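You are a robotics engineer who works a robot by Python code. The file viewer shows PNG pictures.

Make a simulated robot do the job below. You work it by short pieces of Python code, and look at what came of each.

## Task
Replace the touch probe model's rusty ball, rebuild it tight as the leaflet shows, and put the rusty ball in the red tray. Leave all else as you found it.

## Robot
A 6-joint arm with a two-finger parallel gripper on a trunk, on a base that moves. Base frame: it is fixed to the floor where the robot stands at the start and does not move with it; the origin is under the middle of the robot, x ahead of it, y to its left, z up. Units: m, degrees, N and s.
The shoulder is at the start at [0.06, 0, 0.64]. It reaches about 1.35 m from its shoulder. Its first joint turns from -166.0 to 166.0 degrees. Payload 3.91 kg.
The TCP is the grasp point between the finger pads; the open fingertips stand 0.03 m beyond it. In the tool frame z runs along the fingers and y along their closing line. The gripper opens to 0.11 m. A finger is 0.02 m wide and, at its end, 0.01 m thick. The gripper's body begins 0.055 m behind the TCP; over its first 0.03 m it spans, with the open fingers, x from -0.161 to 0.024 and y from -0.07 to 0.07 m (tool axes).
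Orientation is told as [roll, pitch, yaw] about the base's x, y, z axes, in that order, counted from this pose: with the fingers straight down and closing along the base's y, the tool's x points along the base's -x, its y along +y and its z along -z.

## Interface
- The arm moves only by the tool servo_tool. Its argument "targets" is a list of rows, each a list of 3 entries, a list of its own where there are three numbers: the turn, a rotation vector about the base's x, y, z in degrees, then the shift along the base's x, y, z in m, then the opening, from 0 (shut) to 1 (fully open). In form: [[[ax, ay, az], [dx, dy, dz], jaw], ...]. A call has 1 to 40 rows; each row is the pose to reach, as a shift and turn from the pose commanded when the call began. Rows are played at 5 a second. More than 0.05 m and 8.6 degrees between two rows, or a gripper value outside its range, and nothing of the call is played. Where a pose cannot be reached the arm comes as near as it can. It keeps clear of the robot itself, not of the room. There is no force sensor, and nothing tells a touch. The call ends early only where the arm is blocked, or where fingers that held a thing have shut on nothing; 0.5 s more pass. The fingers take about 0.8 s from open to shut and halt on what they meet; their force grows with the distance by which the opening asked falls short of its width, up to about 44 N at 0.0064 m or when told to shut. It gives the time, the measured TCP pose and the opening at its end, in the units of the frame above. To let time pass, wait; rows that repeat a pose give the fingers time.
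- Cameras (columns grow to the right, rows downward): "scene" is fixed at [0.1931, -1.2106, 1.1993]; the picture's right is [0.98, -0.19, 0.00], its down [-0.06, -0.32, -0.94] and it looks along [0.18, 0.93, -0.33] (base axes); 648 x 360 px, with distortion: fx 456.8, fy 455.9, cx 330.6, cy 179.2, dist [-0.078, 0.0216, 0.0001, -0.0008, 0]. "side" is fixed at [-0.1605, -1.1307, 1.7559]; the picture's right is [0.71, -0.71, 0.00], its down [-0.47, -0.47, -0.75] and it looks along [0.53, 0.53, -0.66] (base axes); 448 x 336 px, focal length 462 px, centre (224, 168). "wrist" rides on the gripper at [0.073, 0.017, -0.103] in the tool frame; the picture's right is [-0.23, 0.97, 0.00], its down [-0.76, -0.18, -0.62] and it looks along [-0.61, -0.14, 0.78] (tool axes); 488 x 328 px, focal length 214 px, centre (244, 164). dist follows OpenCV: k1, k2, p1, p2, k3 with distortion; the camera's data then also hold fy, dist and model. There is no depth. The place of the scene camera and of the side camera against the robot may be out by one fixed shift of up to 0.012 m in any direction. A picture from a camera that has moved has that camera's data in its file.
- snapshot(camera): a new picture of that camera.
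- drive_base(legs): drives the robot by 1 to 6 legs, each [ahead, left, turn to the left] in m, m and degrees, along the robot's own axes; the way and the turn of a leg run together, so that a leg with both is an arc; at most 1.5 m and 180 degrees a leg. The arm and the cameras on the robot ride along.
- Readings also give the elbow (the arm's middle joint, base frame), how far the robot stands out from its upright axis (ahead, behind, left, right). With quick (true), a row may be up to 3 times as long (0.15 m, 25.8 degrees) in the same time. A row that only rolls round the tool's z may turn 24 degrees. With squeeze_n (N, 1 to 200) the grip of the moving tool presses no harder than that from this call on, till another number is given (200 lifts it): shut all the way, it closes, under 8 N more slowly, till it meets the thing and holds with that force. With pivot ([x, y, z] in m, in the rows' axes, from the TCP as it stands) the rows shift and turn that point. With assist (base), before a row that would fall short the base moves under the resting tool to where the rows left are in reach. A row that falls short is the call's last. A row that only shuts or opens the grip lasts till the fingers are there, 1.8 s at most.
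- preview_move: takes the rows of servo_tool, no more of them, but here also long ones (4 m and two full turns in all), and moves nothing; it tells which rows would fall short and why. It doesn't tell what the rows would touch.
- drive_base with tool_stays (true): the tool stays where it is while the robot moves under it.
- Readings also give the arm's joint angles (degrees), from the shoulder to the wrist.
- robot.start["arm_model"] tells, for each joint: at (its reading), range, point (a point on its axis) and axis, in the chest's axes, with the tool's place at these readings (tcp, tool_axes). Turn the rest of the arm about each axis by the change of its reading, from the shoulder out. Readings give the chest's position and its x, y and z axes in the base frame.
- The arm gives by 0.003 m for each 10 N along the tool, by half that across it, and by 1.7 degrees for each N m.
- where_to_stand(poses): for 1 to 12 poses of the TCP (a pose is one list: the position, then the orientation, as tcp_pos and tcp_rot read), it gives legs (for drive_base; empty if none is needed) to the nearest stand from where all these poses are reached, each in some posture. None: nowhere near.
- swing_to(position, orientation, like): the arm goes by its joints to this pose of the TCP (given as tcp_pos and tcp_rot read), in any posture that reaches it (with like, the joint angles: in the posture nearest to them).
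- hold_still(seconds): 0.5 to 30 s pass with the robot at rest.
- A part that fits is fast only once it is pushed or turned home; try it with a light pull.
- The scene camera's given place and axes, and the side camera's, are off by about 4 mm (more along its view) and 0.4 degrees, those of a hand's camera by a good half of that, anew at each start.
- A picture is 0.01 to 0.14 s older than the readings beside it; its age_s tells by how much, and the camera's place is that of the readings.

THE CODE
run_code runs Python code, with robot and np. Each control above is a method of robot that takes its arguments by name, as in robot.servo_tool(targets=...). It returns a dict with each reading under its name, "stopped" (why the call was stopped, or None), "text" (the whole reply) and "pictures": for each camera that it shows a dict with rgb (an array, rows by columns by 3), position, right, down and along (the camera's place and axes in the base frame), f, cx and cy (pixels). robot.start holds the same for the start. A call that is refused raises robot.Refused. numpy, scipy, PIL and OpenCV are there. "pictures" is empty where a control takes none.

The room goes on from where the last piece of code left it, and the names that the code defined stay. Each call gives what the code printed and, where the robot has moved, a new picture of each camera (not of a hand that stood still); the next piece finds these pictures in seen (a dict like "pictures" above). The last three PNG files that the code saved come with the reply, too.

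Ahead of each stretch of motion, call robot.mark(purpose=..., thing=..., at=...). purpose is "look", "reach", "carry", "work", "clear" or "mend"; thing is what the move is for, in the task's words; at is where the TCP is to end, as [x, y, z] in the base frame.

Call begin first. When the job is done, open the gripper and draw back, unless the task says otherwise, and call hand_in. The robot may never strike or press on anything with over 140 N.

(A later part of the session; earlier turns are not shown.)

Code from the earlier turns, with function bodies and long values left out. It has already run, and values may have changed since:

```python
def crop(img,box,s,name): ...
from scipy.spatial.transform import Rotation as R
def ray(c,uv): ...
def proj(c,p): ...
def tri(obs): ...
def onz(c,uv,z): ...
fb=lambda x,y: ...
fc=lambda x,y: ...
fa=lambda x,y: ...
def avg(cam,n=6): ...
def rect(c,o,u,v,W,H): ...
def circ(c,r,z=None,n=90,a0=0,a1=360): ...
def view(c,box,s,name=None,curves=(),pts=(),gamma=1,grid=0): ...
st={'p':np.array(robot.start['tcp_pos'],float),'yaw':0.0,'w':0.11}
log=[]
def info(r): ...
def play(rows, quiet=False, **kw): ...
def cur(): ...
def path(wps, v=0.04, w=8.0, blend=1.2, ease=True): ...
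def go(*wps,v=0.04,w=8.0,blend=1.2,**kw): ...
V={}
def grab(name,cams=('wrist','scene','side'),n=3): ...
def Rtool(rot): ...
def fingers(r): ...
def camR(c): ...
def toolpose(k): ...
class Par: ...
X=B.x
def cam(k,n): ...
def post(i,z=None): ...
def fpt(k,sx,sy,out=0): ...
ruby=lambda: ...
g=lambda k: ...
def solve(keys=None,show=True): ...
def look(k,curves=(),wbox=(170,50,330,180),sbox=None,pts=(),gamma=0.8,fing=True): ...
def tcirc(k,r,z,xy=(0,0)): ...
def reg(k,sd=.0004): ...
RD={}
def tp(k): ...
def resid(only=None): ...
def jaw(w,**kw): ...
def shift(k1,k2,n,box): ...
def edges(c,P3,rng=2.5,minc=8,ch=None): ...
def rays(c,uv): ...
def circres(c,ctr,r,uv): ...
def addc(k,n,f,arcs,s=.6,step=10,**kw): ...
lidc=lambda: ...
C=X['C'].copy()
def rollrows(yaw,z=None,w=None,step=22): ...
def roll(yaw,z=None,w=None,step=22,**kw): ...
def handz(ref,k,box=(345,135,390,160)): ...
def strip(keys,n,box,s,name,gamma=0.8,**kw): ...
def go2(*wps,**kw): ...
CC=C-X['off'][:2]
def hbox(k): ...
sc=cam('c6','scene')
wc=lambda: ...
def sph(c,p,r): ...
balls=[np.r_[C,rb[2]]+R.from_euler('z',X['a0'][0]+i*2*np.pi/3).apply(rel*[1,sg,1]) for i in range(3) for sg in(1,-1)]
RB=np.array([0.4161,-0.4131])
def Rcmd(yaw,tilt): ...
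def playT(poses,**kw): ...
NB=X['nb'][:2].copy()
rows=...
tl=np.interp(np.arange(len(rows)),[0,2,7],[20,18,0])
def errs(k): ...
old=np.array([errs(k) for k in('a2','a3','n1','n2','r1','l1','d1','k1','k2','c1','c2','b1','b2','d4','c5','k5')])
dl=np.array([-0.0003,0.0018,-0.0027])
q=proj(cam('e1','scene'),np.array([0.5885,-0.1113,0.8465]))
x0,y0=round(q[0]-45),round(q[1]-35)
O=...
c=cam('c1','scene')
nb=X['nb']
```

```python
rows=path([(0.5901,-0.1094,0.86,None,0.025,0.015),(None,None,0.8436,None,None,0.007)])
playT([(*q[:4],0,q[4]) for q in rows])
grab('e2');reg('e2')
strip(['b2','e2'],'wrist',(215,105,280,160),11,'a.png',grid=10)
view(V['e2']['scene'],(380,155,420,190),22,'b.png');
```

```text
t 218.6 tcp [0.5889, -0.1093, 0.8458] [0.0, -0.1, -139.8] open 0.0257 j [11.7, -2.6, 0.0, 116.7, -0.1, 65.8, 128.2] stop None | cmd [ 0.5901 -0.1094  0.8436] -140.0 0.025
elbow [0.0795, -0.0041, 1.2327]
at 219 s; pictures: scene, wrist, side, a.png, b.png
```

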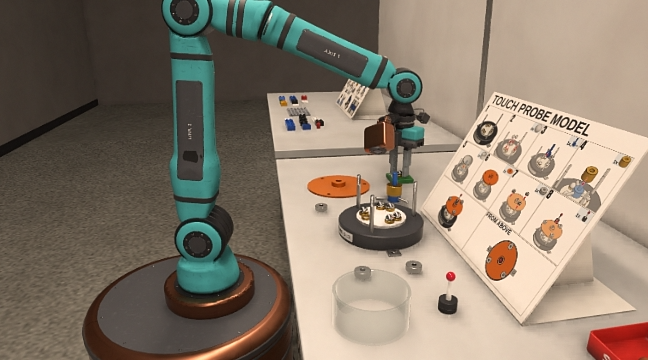

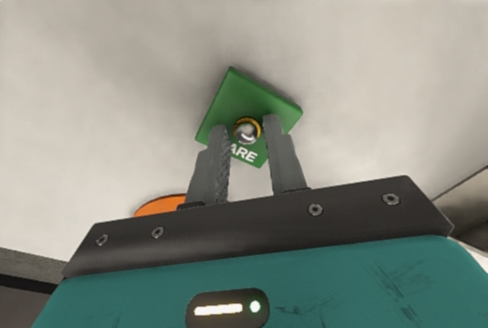

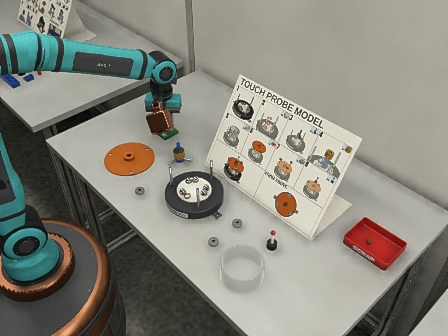

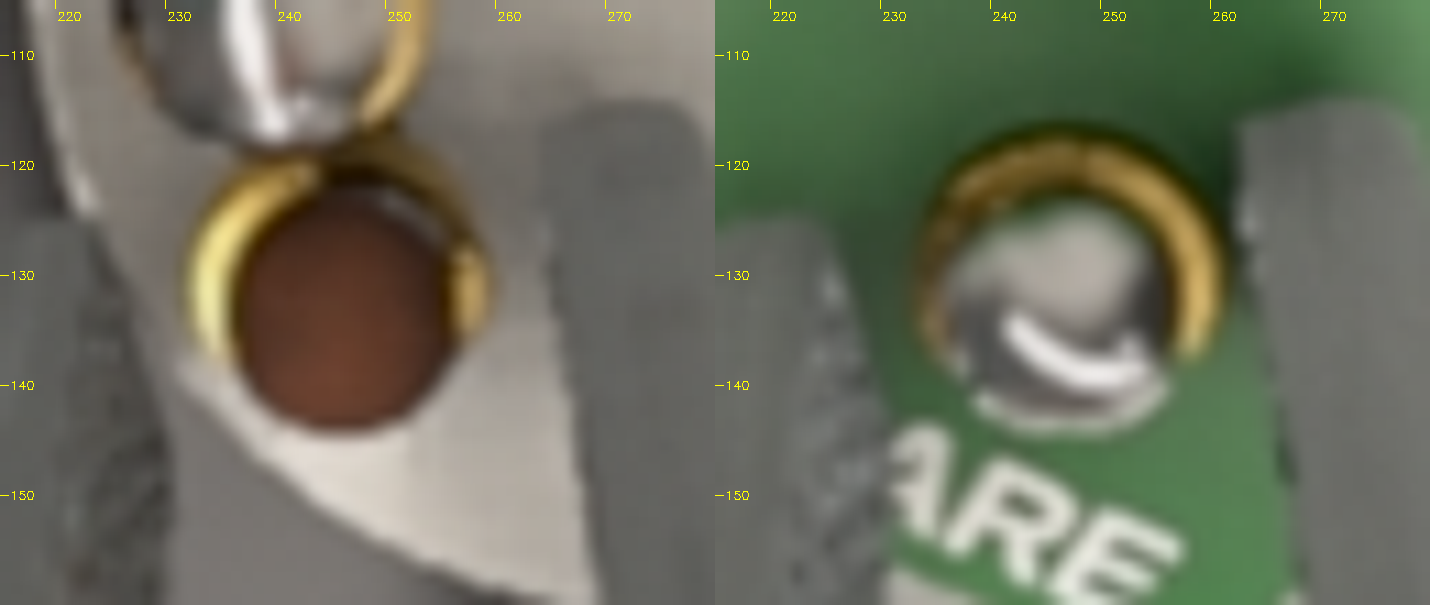

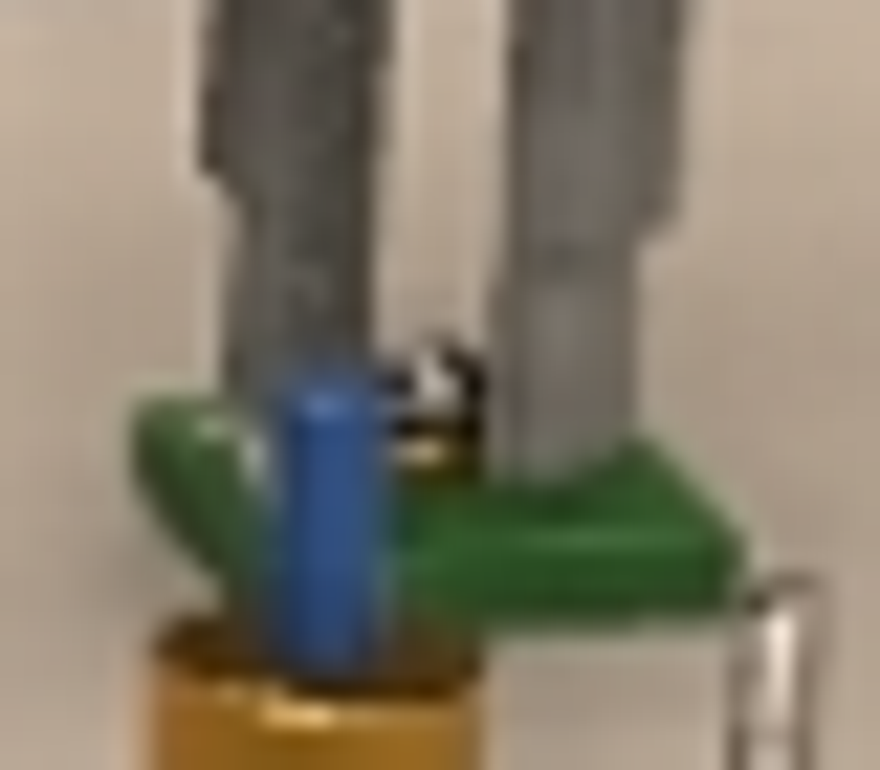

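```python
robot.mark(purpose='carry',thing='spare ball',at=[RB[0],RB[1],0.870])
play([[0.5905,-0.1097,0.8436,-140,0.0]],squeeze_n=15);grab('e3')
if 0.013<log[-1][1]['opening']<0.0165:
    go((None,None,0.855,None,None,0.005));grab('e4')
    strip(['b4','e3','e4'],'wrist',(215,105,280,160),8,'a.png',grid=10)
else: strip(['b3','e3'],'wrist',(215,105,280,160),11,'a.png',grid=10)
```

```text
t 219.6 tcp [0.5897, -0.1092, 0.8454] [-0.1, -0.2, -139.8] open 0.0193 j [11.7, -2.5, 0.0, 116.6, -0.1, 65.9, 128.2] stop None | cmd [ 0.5905 -0.1097  0.8436] -140.0 0.0
at 220 s; pictures: scene, wrist, side, a.png
```

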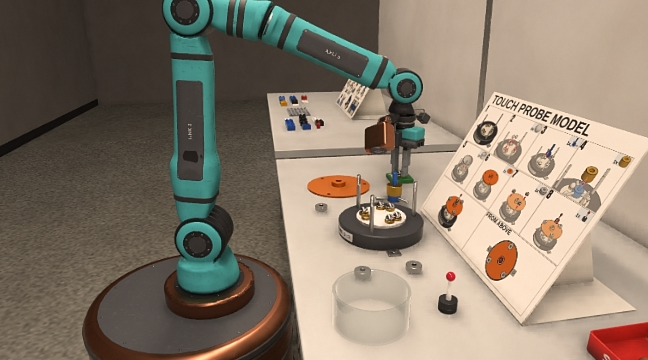

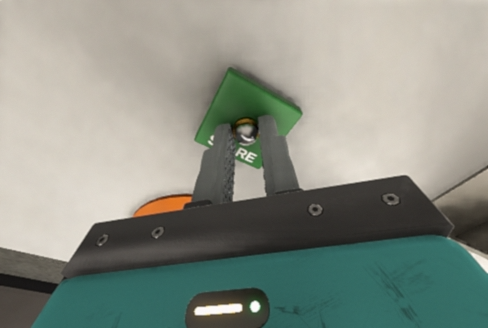

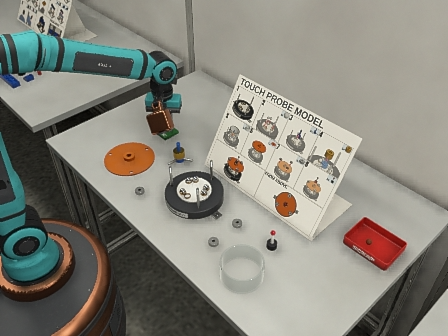

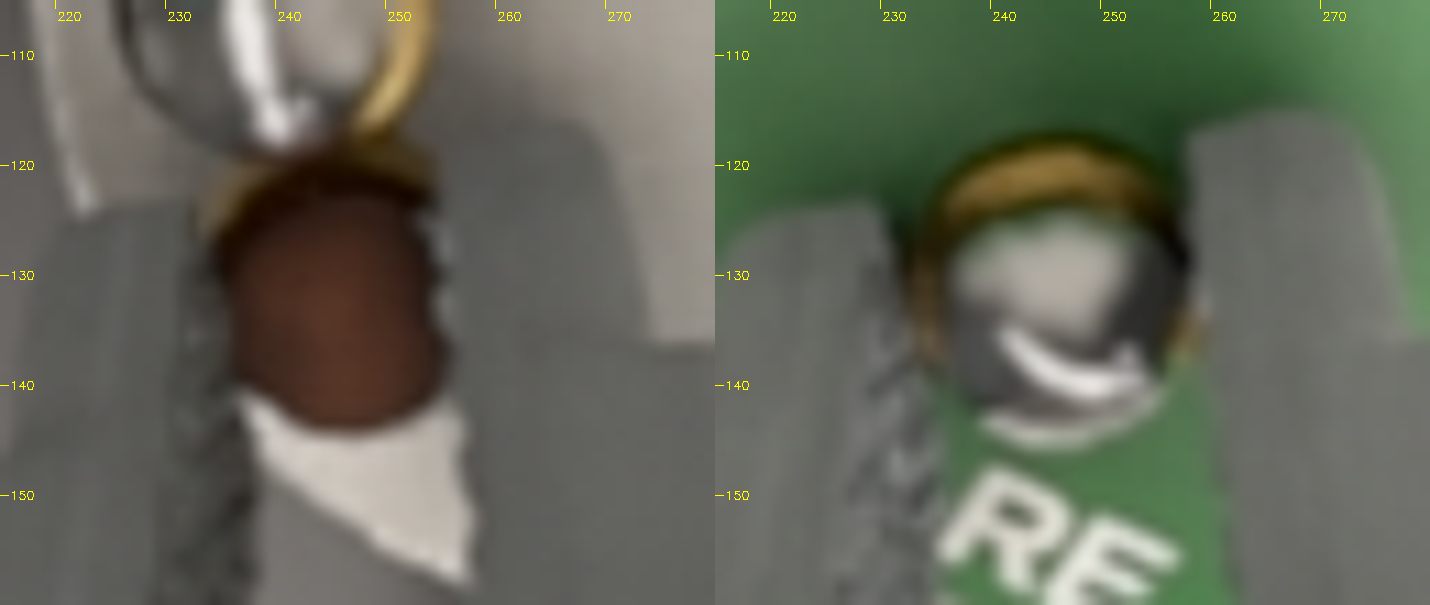

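```python
robot.mark(purpose='mend',thing='spare ball: grip just above its seat',at=[0.5905,-0.1097,0.8465])
play([[0.5904,-0.1097,0.8451,-140,0.024]]);grab('e4')
print(handz('e3','e4',(380,100,425,135)))
jaw(0);grab('e5')
strip(['b3','e4','e5'],'wrist',(215,105,280,160),8,'a.png',grid=10)
```

```text
t 220.4 tcp [0.5893, -0.1104, 0.8471] [-0.1, -0.2, -139.8] open 0.0257 j [11.7, -2.5, 0.0, 116.5, -0.1, 66.1, 128.1] stop None | cmd [ 0.5904 -0.1097  0.8451] -140.0 0.024
(np.float64(0.8449613337690617), 0.985)
t 221.7 tcp [0.5896, -0.1101, 0.8472] [0.0, -0.1, -139.8] open 0.0148 j [11.7, -2.6, 0.0, 116.6, -0.1, 65.9, 128.1] stop None | cmd [ 0.5904 -0.1097  0.8451] -140.0 0.0
at 222 s; pictures: scene, wrist, side, a.png
```

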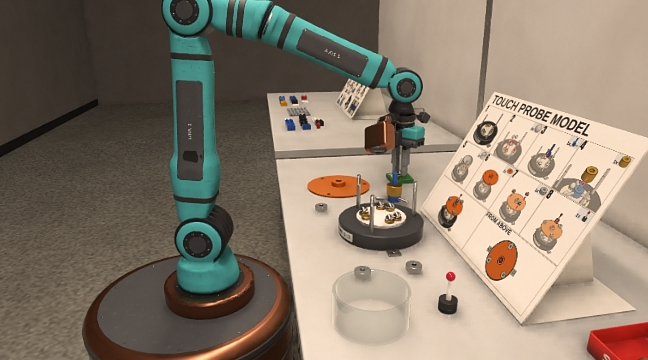

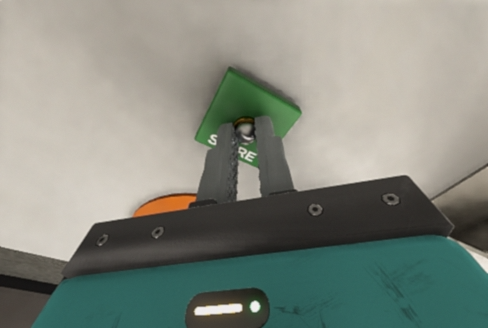

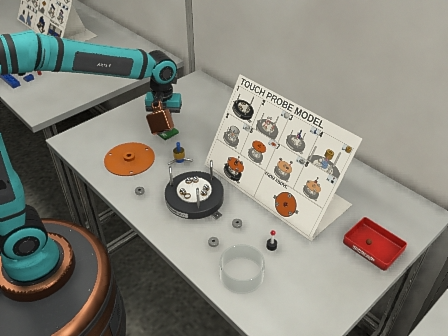

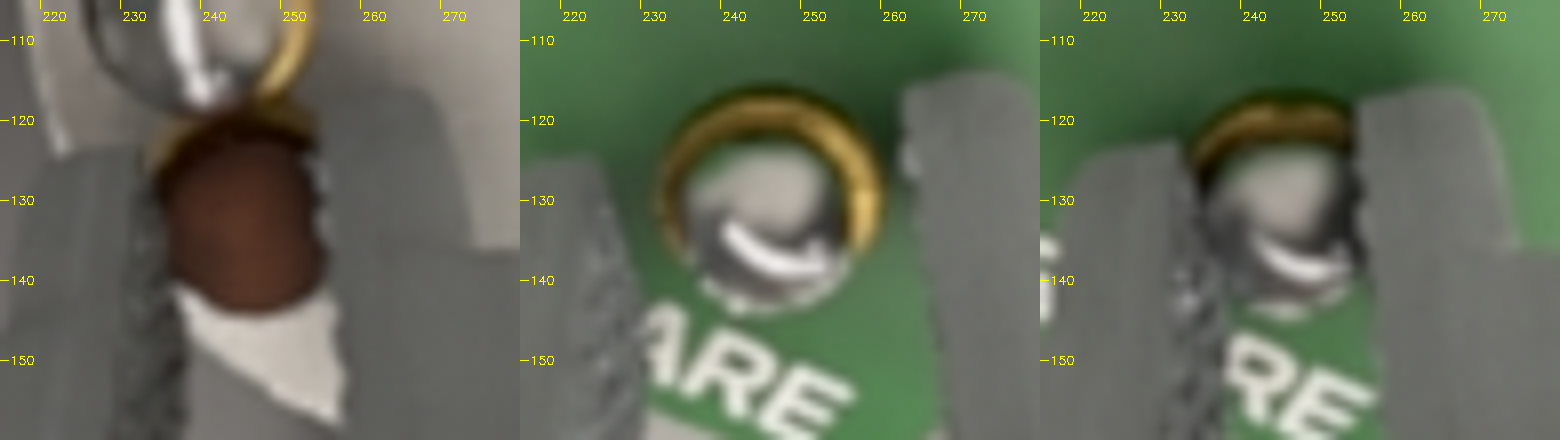

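```python
robot.mark(purpose='carry',thing='spare ball',at=[RB[0],RB[1],0.870])
go((None,None,0.855,None,None,0.006),(None,None,0.93,None,None,0.028),(0.55,-0.18,0.962,-128,None,0.035),(RB[0],RB[1],0.965,-92.3,None,0.035),(None,None,0.895,None,None,0.025),(None,None,0.878,None,None,0.01))
grab('e6');reg('e6')
def relpose(ref,k,P3,half=14,sbox=None):
    # hand shift of view k against ref from fixed 3D points in the wrist picture and the hand in the scene picture
    c=cam(ref,'wrist');A=[];b=[];p0=tp(ref)[0]
    for P in P3:
        P=np.array(P,float);q=proj(c,P);box=(max(q[0]-half,0),max(q[1]-half,0),min(q[0]+half,488),q[1]+half)
        s,cc=shift(ref,k,'wrist',box);print('  ',q.round(0),s,cc)
        if cc<0.9: continue
        J=np.stack([(proj(c,P-1e-3*e)-q) for e in np.eye(3)]+[proj(c,p0+R.from_euler('z',-1,degrees=True).apply(P-p0))-q],1);A.append(J);b.append(s)
    s,cc=shift(ref,k,'scene',sbox or hbox(ref));print('   scene',s,cc);P=p0+[0,0,.07]
    A.append(np.stack([(proj(sc,P+1e-3*e)-proj(sc,P)) for e in np.eye(3)]+[np.zeros(2)],1)*[[.5],[1.5]]);b.append(s*[.5,1.5])
    A.append(np.array([[0,0,0,.5]]));b.append([0])
    x=np.linalg.lstsq(np.vstack(A),np.concatenate(b),rcond=None)[0];print('hand is off by (mm,deg)',x.round(2),'cmd diff',((V[k]['st']['p']-V[ref]['st']['p'])*1e3).round(2));return x
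x=relpose('b4','e6',[post(1),post(0),balls[4],balls[5],balls[3],post(0,0.83),np.r_[C+[-0.085,0.0],0.83]])
strip(['b4','e6'],'wrist',(200,80,300,165),7,'a.png',grid=10);strip(['b4','e6'],'scene',(348,195,392,228),16,'b.png')
```

```text
t 226.5 tcp [0.4153, -0.4121, 0.8806] [0.0, -0.2, -92.2] open 0.0148 j [49.3, -3.2, 0.0, 113.6, -0.1, 69.4, 43.0] stop None | cmd [ 0.4161 -0.4131  0.878 ] -92.3 0.0
   [197.  34.] [1.7  1.11] 0.972
   [468. 126.] [0.1  0.08] 0.985
   [297.  51.] [0.44 0.08] 0.961
   [326.  61.] [0.39 0.04] 0.975
   [303. 143.] [ 0.34 -0.26] 0.962
   [385.  77.] [ 0.17 -0.08] 0.992
   [181. 126.] [-0.08 -0.35] 0.999
   scene [-0.53 -0.36] 0.99
hand is off by (mm,deg) [-0.34  0.33  0.4  -0.02] cmd diff [0. 0. 0.]
at 226 s; pictures: scene, wrist, side, a.png, b.png
```

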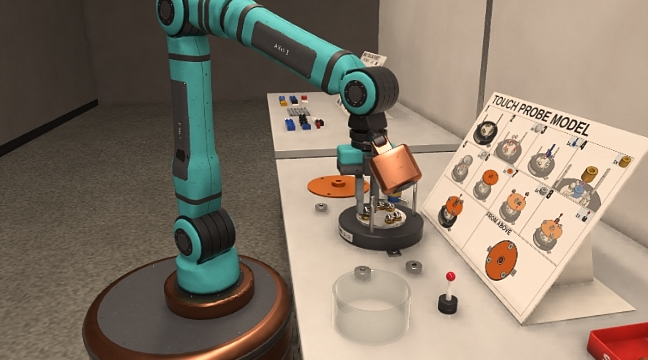

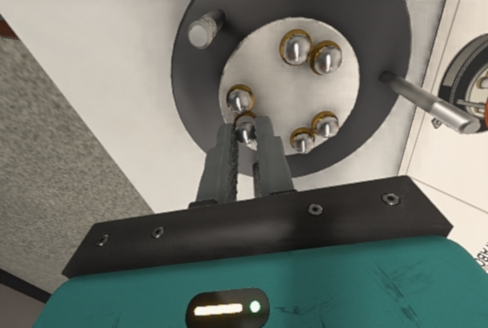

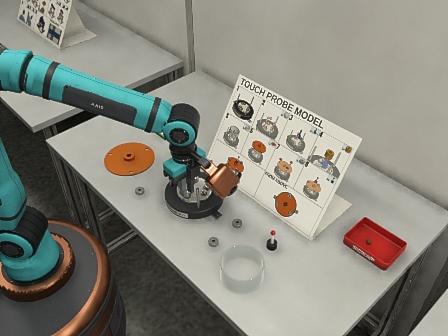

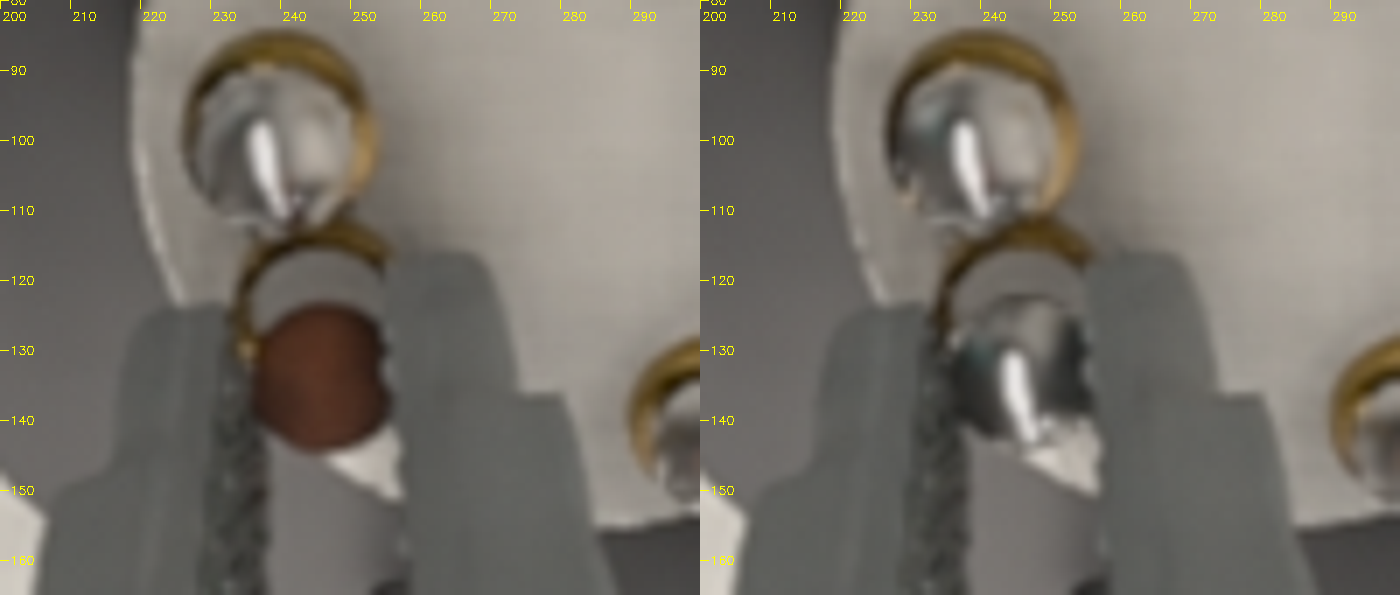

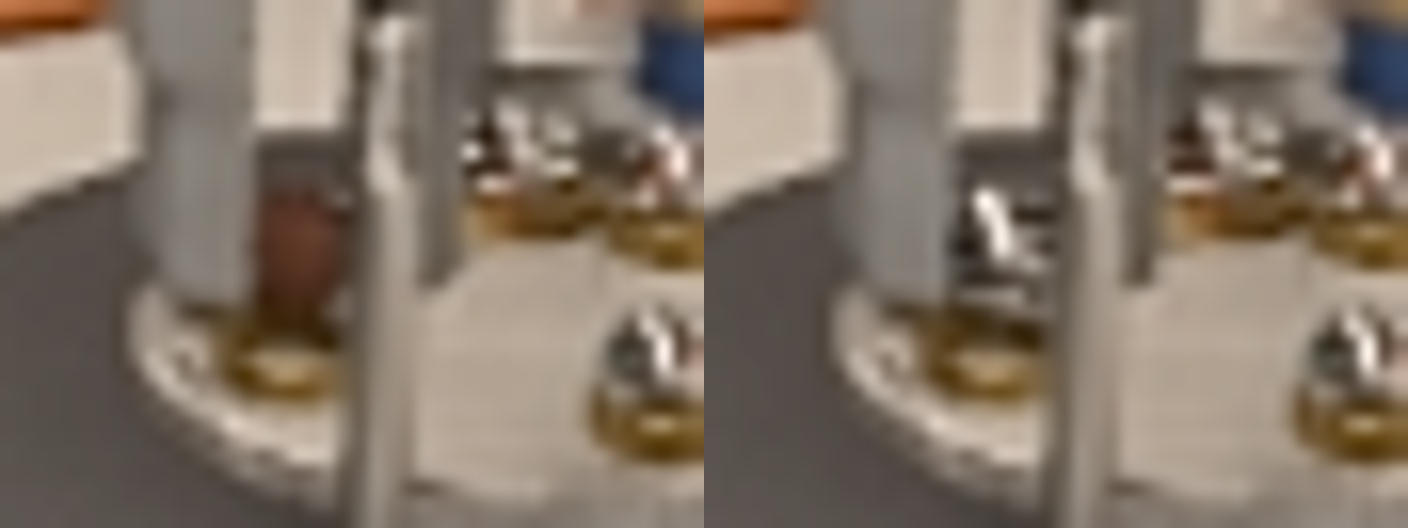

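```python
go((0.4163,-0.4134,0.8682,None,None,0.004));grab('e7');reg('e7')
x=relpose('b3','e7',[post(0),balls[4],balls[5],balls[3],post(0,0.83),np.r_[C+[-0.085,0.0],0.83]])
robot.mark(purpose='clear',thing='spare ball',at=[RB[0],RB[1],0.9])
jaw(0.025);grab('e8')
strip(['b2','e7','e8'],'wrist',(200,80,300,165),5.3,'a.png',grid=10);strip(['b2','e8'],'scene',(348,195,392,228),16,'b.png')
```

```text
t 227.5 tcp [0.4151, -0.4133, 0.8717] [0.1, -0.2, -92.2] open 0.0148 j [49.3, -2.9, 0.0, 114.3, -0.1, 68.4, 43.0] stop None | cmd [ 0.4163 -0.4134  0.8682] -92.3 0.0
   [489. 138.] [ 0.71 -0.43] 0.997
   [300.  54.] [ 0.29 -0.99] 0.962
   [332.  65.] [ 0.41 -0.94] 0.967
   [306. 151.] [ 0.06 -0.59] 0.961
   [392.  82.] [ 0.83 -0.65] 0.978
   [178. 132.] [-0.18 -0.57] 0.999
   scene [-0.18 -0.35] 0.992
hand is off by (mm,deg) [-0.21 -0.46  0.06  0.11] cmd diff [ 0.2 -0.3  0.4]
t 228.3 tcp [0.416, -0.4126, 0.8697] [0.0, -0.2, -92.2] open 0.0247 j [49.3, -2.8, 0.0, 114.4, -0.1, 68.3, 43.0] stop None | cmd [ 0.4163 -0.4134  0.8682] -92.3 0.025
at 228 s; pictures: scene, wrist, side, a.png, b.png
```

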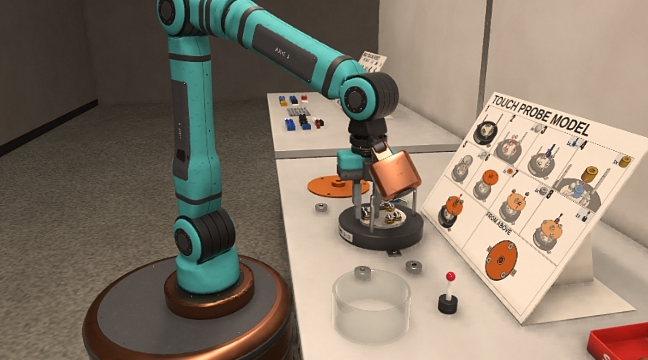

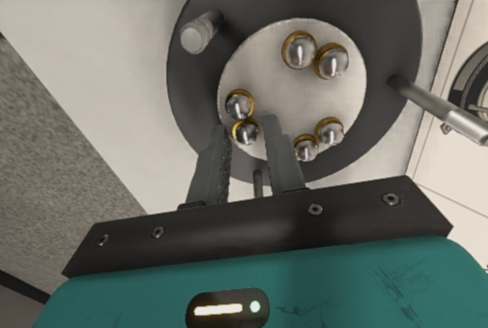

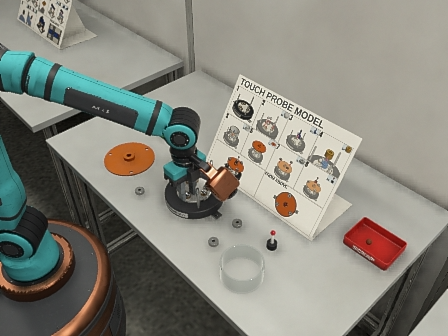

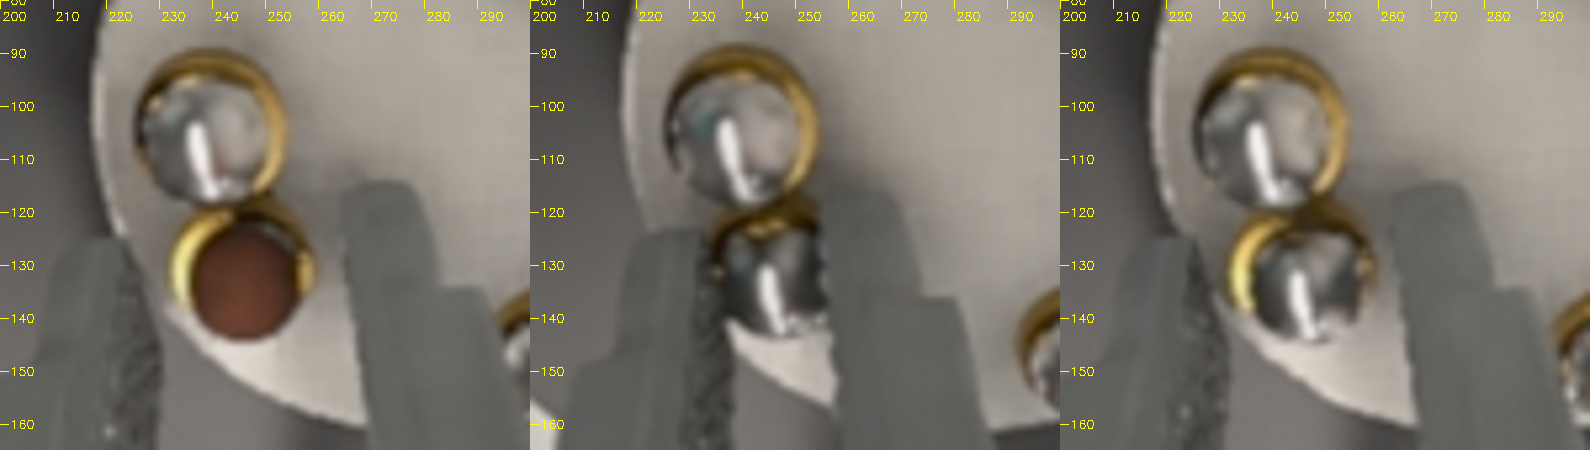

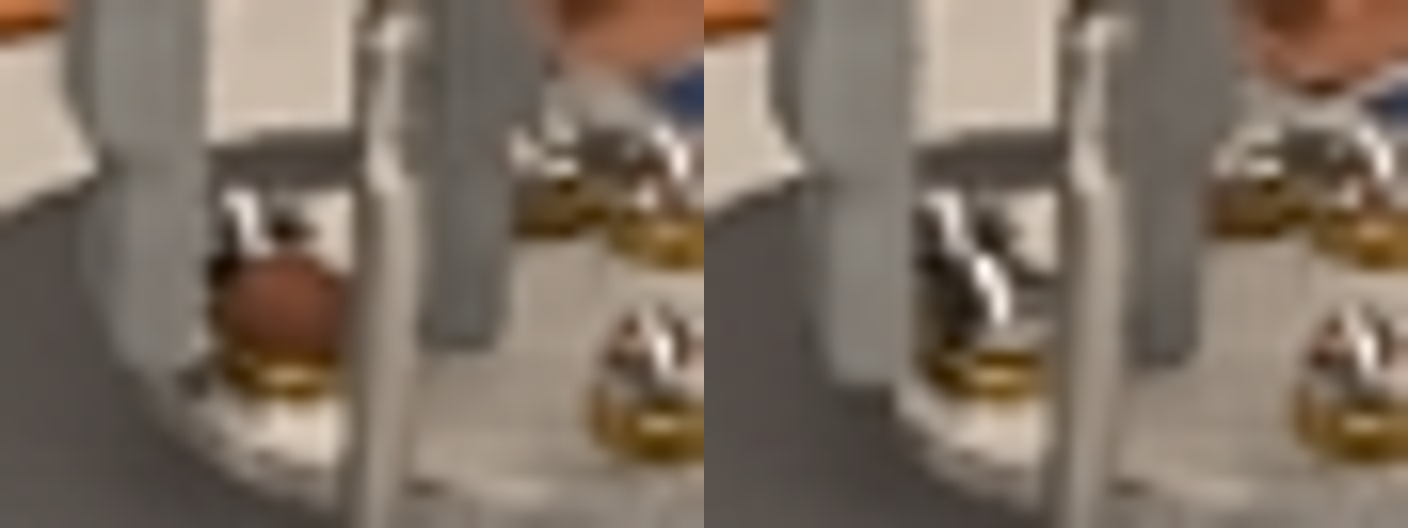

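```python
robot.mark(purpose='reach',thing='blue carrier with its brass weight',at=[0.53,-0.245,0.872])
go((None,None,0.885,None,None,0.012),(None,None,0.96,None,0.03,0.03),(0.51,-0.275,0.96,-115,None),(0.5297,-0.2455,0.925,-120,None,0.03),(None,None,0.885,None,None,0.02),(None,None,0.8705,None,0.026,0.008),squeeze_n=200)
grab('f1');reg('f1')
print('rod',shift('c7','f1','wrist',(228,48,250,80)),'weight',shift('c7','f1','wrist',(228,86,264,112)),'hand',shift('c7','f1','scene',hbox('c7')))
strip(['c2','c8','f1'],'wrist',(180,30,315,180),3.8,'a.png');strip(['c6','f1'],'scene',(345,165,425,235),9,'b.png')
```

```text
t 231.7 tcp [0.5286, -0.2459, 0.873] [0.1, 0.0, -119.8] open 0.0261 j [27.8, -4.5, 0.0, 115.7, 0.2, 68.5, 91.9] stop None | cmd [ 0.5297 -0.2455  0.8705] -120.0 0.026
rod (array([-0.05, -0.98]), 0.993) weight (array([-0.17, -0.7 ]), 0.957) hand (array([-0.43,  0.5 ]), 0.973)
at 232 s; pictures: scene, wrist, side, a.png, b.png
```

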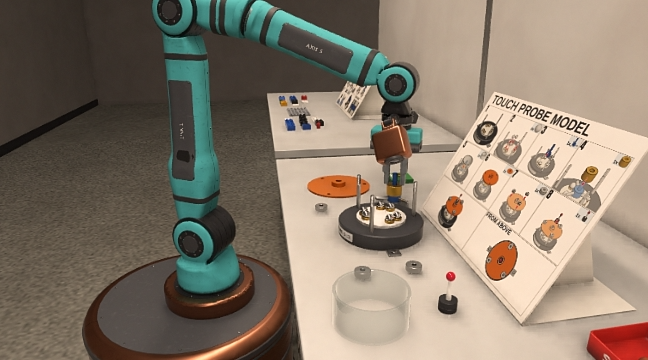

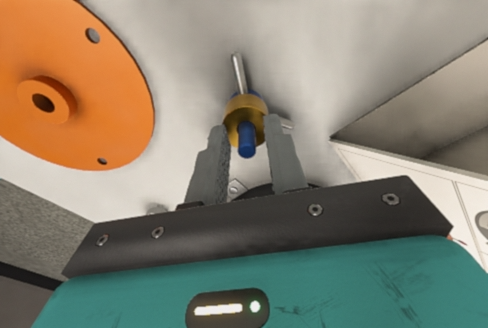

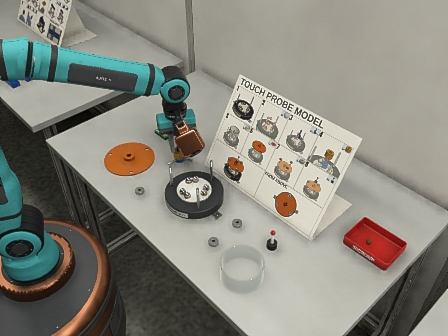

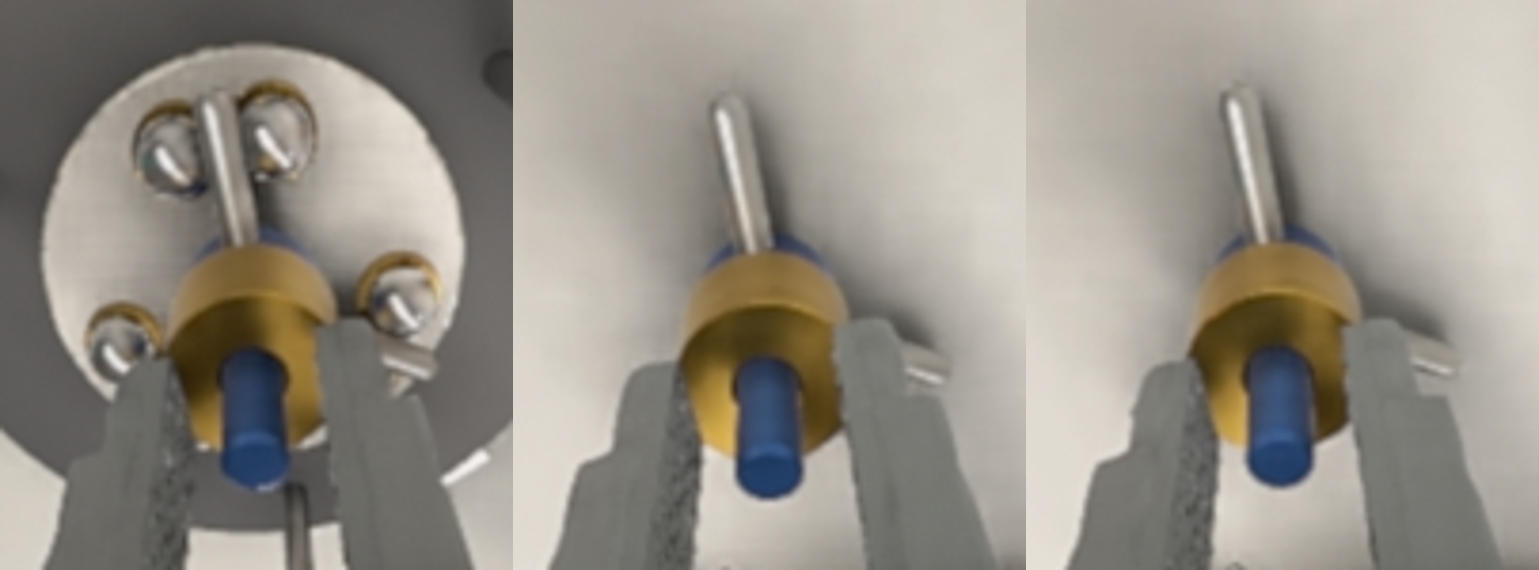

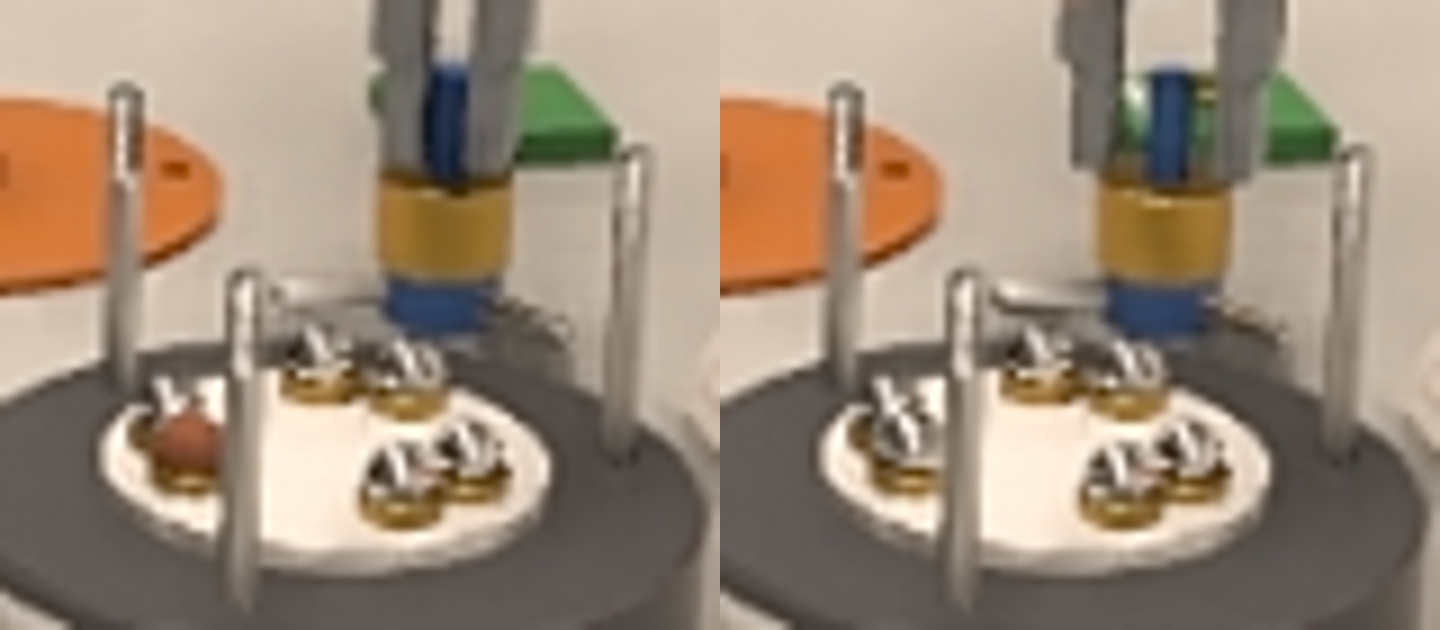

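```python
robot.mark(purpose='carry',thing='blue carrier with its brass weight',at=[CC[0],CC[1],0.915])
jaw(0)
go((None,None,0.885,None,None,0.012),(None,None,0.96,None,None,0.03),(0.51,-0.29,0.995,None,None,0.035),(CC[0],CC[1]-0.0003,0.995,None,None,0.035),(None,None,0.945,None,None,0.025),(None,None,0.928,None,None,0.01))
grab('f2');reg('f2')
x=relpose('c4','f2',[post(1),post(0),post(0,.83),post(1,.83),balls[1],balls[2],np.r_[C+0.049*np.array([.5,.87]),0.835]],half=11)
print('rod',shift('c4','f2','wrist',(234,66,247,90)),'weight',shift('c4','f2','wrist',(228,88,264,114)),'stem',shift('c4','f2','wrist',(239,120,254,160)))
strip(['c4','f2'],'wrist',(180,30,315,180),5.5,'a.png');strip(['c4','f2'],'scene',(345,165,425,235),9,'b.png')
```

```text
t 232.3 tcp [0.5287, -0.2454, 0.8727] [0.3, -0.2, -119.9] open 0.011 j [27.6, -4.5, 0.0, 115.8, -0.2, 68.4, 92.3] stop None | cmd [ 0.5297 -0.2455  0.8705] -120.0 0.0
t 235.7 tcp [0.448, -0.4048, 0.9312] [0.2, -0.1, -119.9] open 0.011 j [46.3, -2.8, 0.0, 107.8, 0.0, 74.7, 73.6] stop None | cmd [ 0.4489 -0.4047  0.928 ] -120.0 0.0
   [148. 103.] [-1.55 -2.05] 0.991
   [335.  67.] [ 0.16 -2.29] 0.98
   [307.  44.] [ 0.07 -2.11] 0.9
   [175.  72.] [-1.13 -2.09] 0.961
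   [214. 115.] [-0.82 -1.33] 0.954
   [283. 103.] [-0.62 -1.5 ] 0.934
   [233.  41.] [-0.77 -2.03] 0.991
   scene [-0.35  0.17] 0.978
hand is off by (mm,deg) [-0.65 -1.48 -0.28  0.11] cmd diff [ 0.  -0.3  0. ]
rod (array([-1.1 , -3.18]), 0.967) weight (array([-0.5 , -0.45]), 0.992) stem (array([0.16, 0.01]), 0.962)
at 236 s; pictures: scene, wrist, side, a.png, b.png
```

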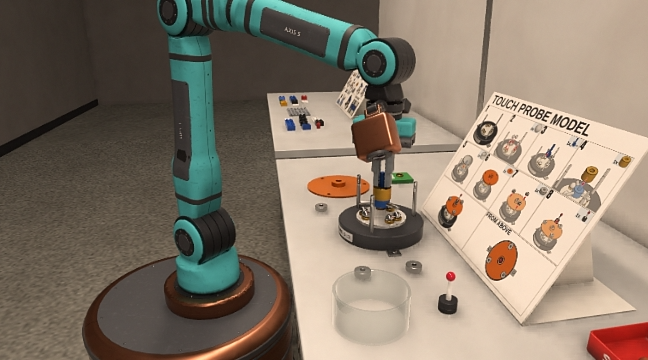

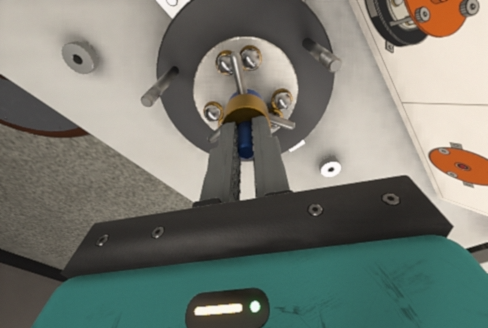

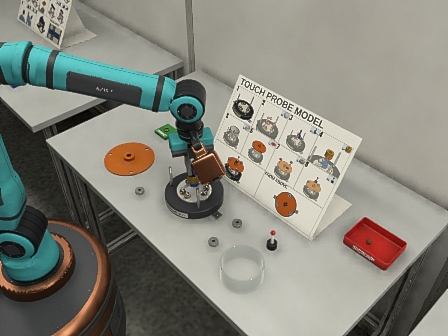

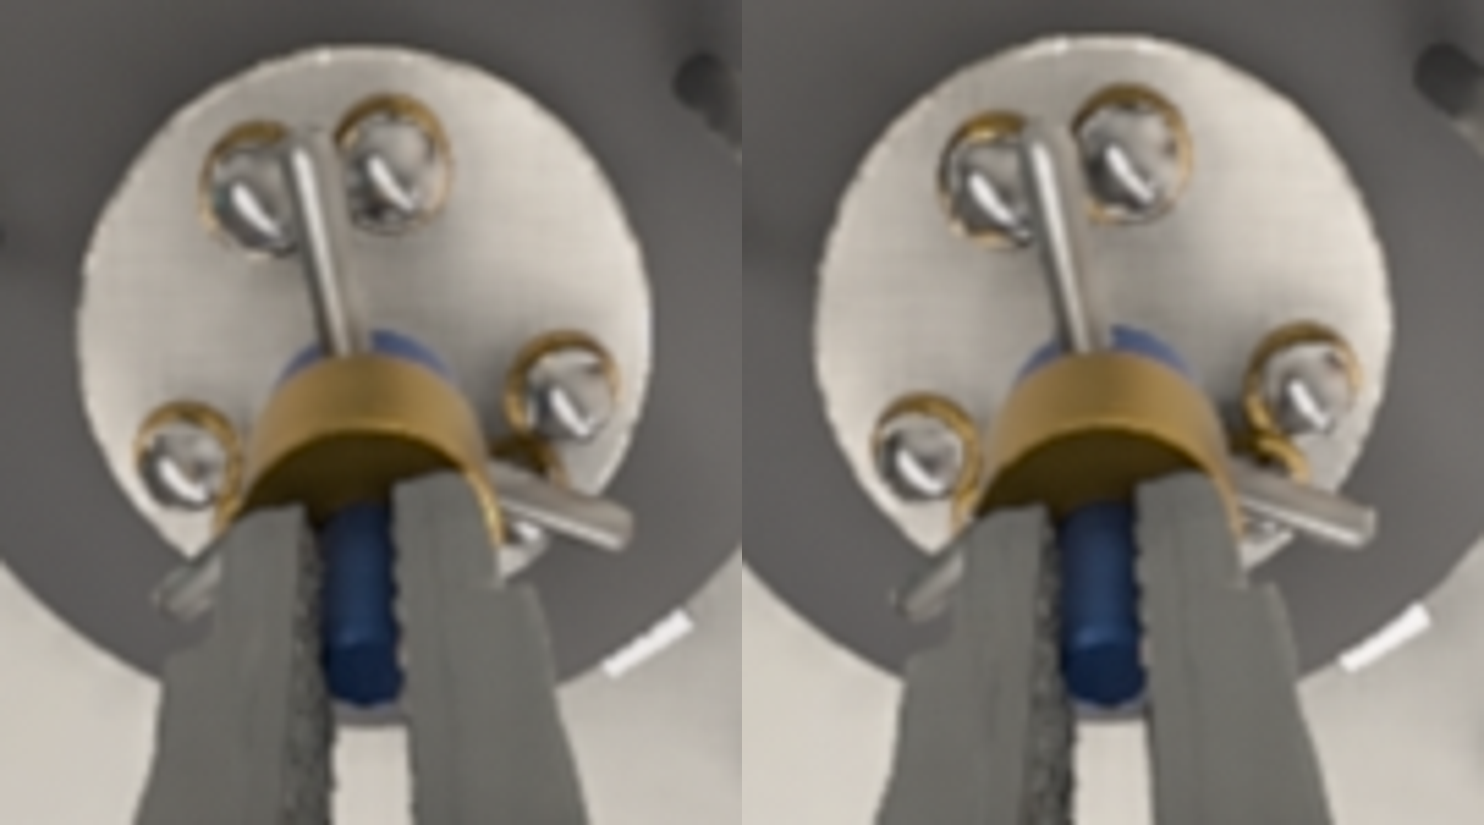

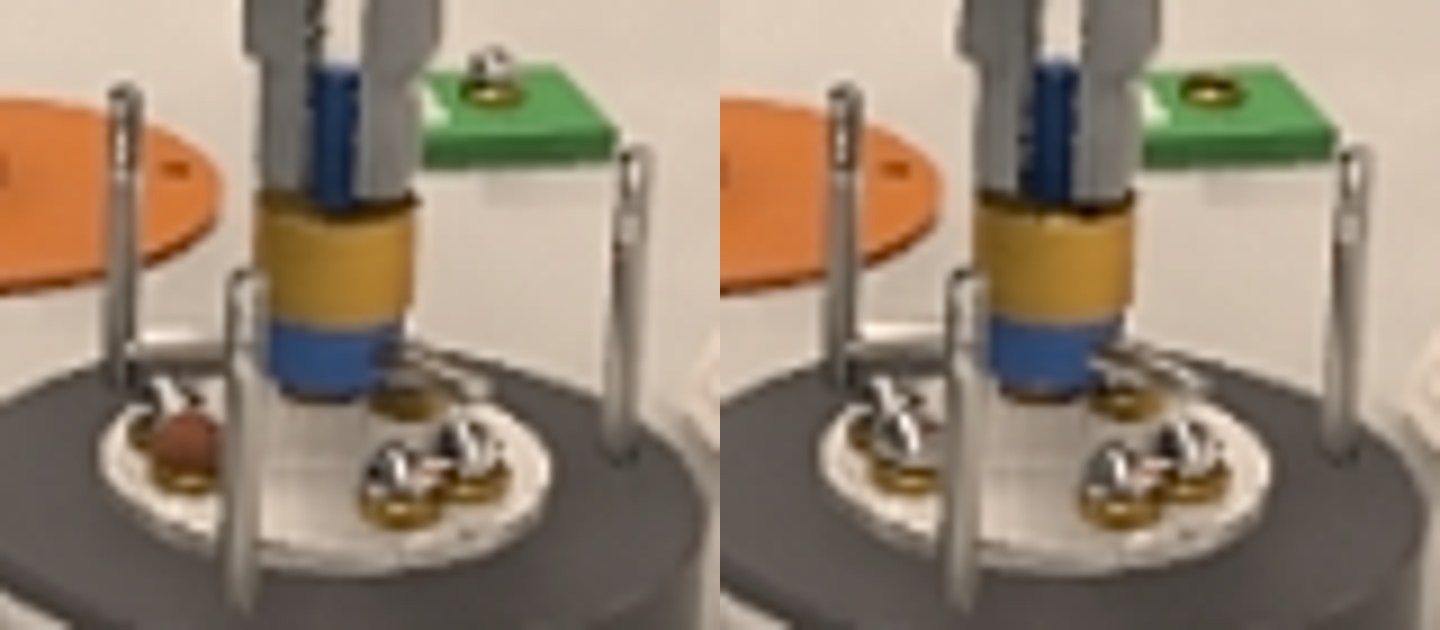

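```python
go((CC[0]+0.0002,CC[1]+0.0004,0.920,-120.2,None,0.005),(None,None,0.9135,None,None,0.003))
grab('f3');reg('f3')
x=relpose('c3','f3',[post(1),post(0),post(0,.83),post(1,.83),balls[1],balls[2],np.r_[C+0.049*np.array([.5,.87]),0.835]],half=11)
strip(['c3','f3'],'wrist',(180,30,315,180),5.5,'a.png');strip(['c3','f3'],'scene',(345,165,425,235),9,'b.png')
```

```text
t 237.1 tcp [0.4476, -0.4036, 0.916] [0.2, -0.1, -119.9] open 0.011 j [46.2, -2.6, 0.0, 109.1, 0.0, 73.2, 73.6] stop None | cmd [ 0.4491 -0.404   0.9135] -120.2 0.0
   [139. 112.] [ 0.52 -1.87] 0.991
   [345.  74.] [ 1.29 -2.15] 0.98
   [312.  48.] [-1.64 -3.85] 0.765
   [171.  77.] [-0.6 -1.3] 0.927
   [212. 123.] [ 0.16 -1.42] 0.935
   [285. 110.] [ 0.43 -1.53] 0.941
   [232.  44.] [-0.04 -1.75] 0.99
   scene [-0.68 -0.46] 0.979
hand is off by (mm,deg) [-0.94 -0.59  0.4  -0.01] cmd diff [0.2 0.4 0.5]
at 237 s; pictures: scene, wrist, side, a.png, b.png
```

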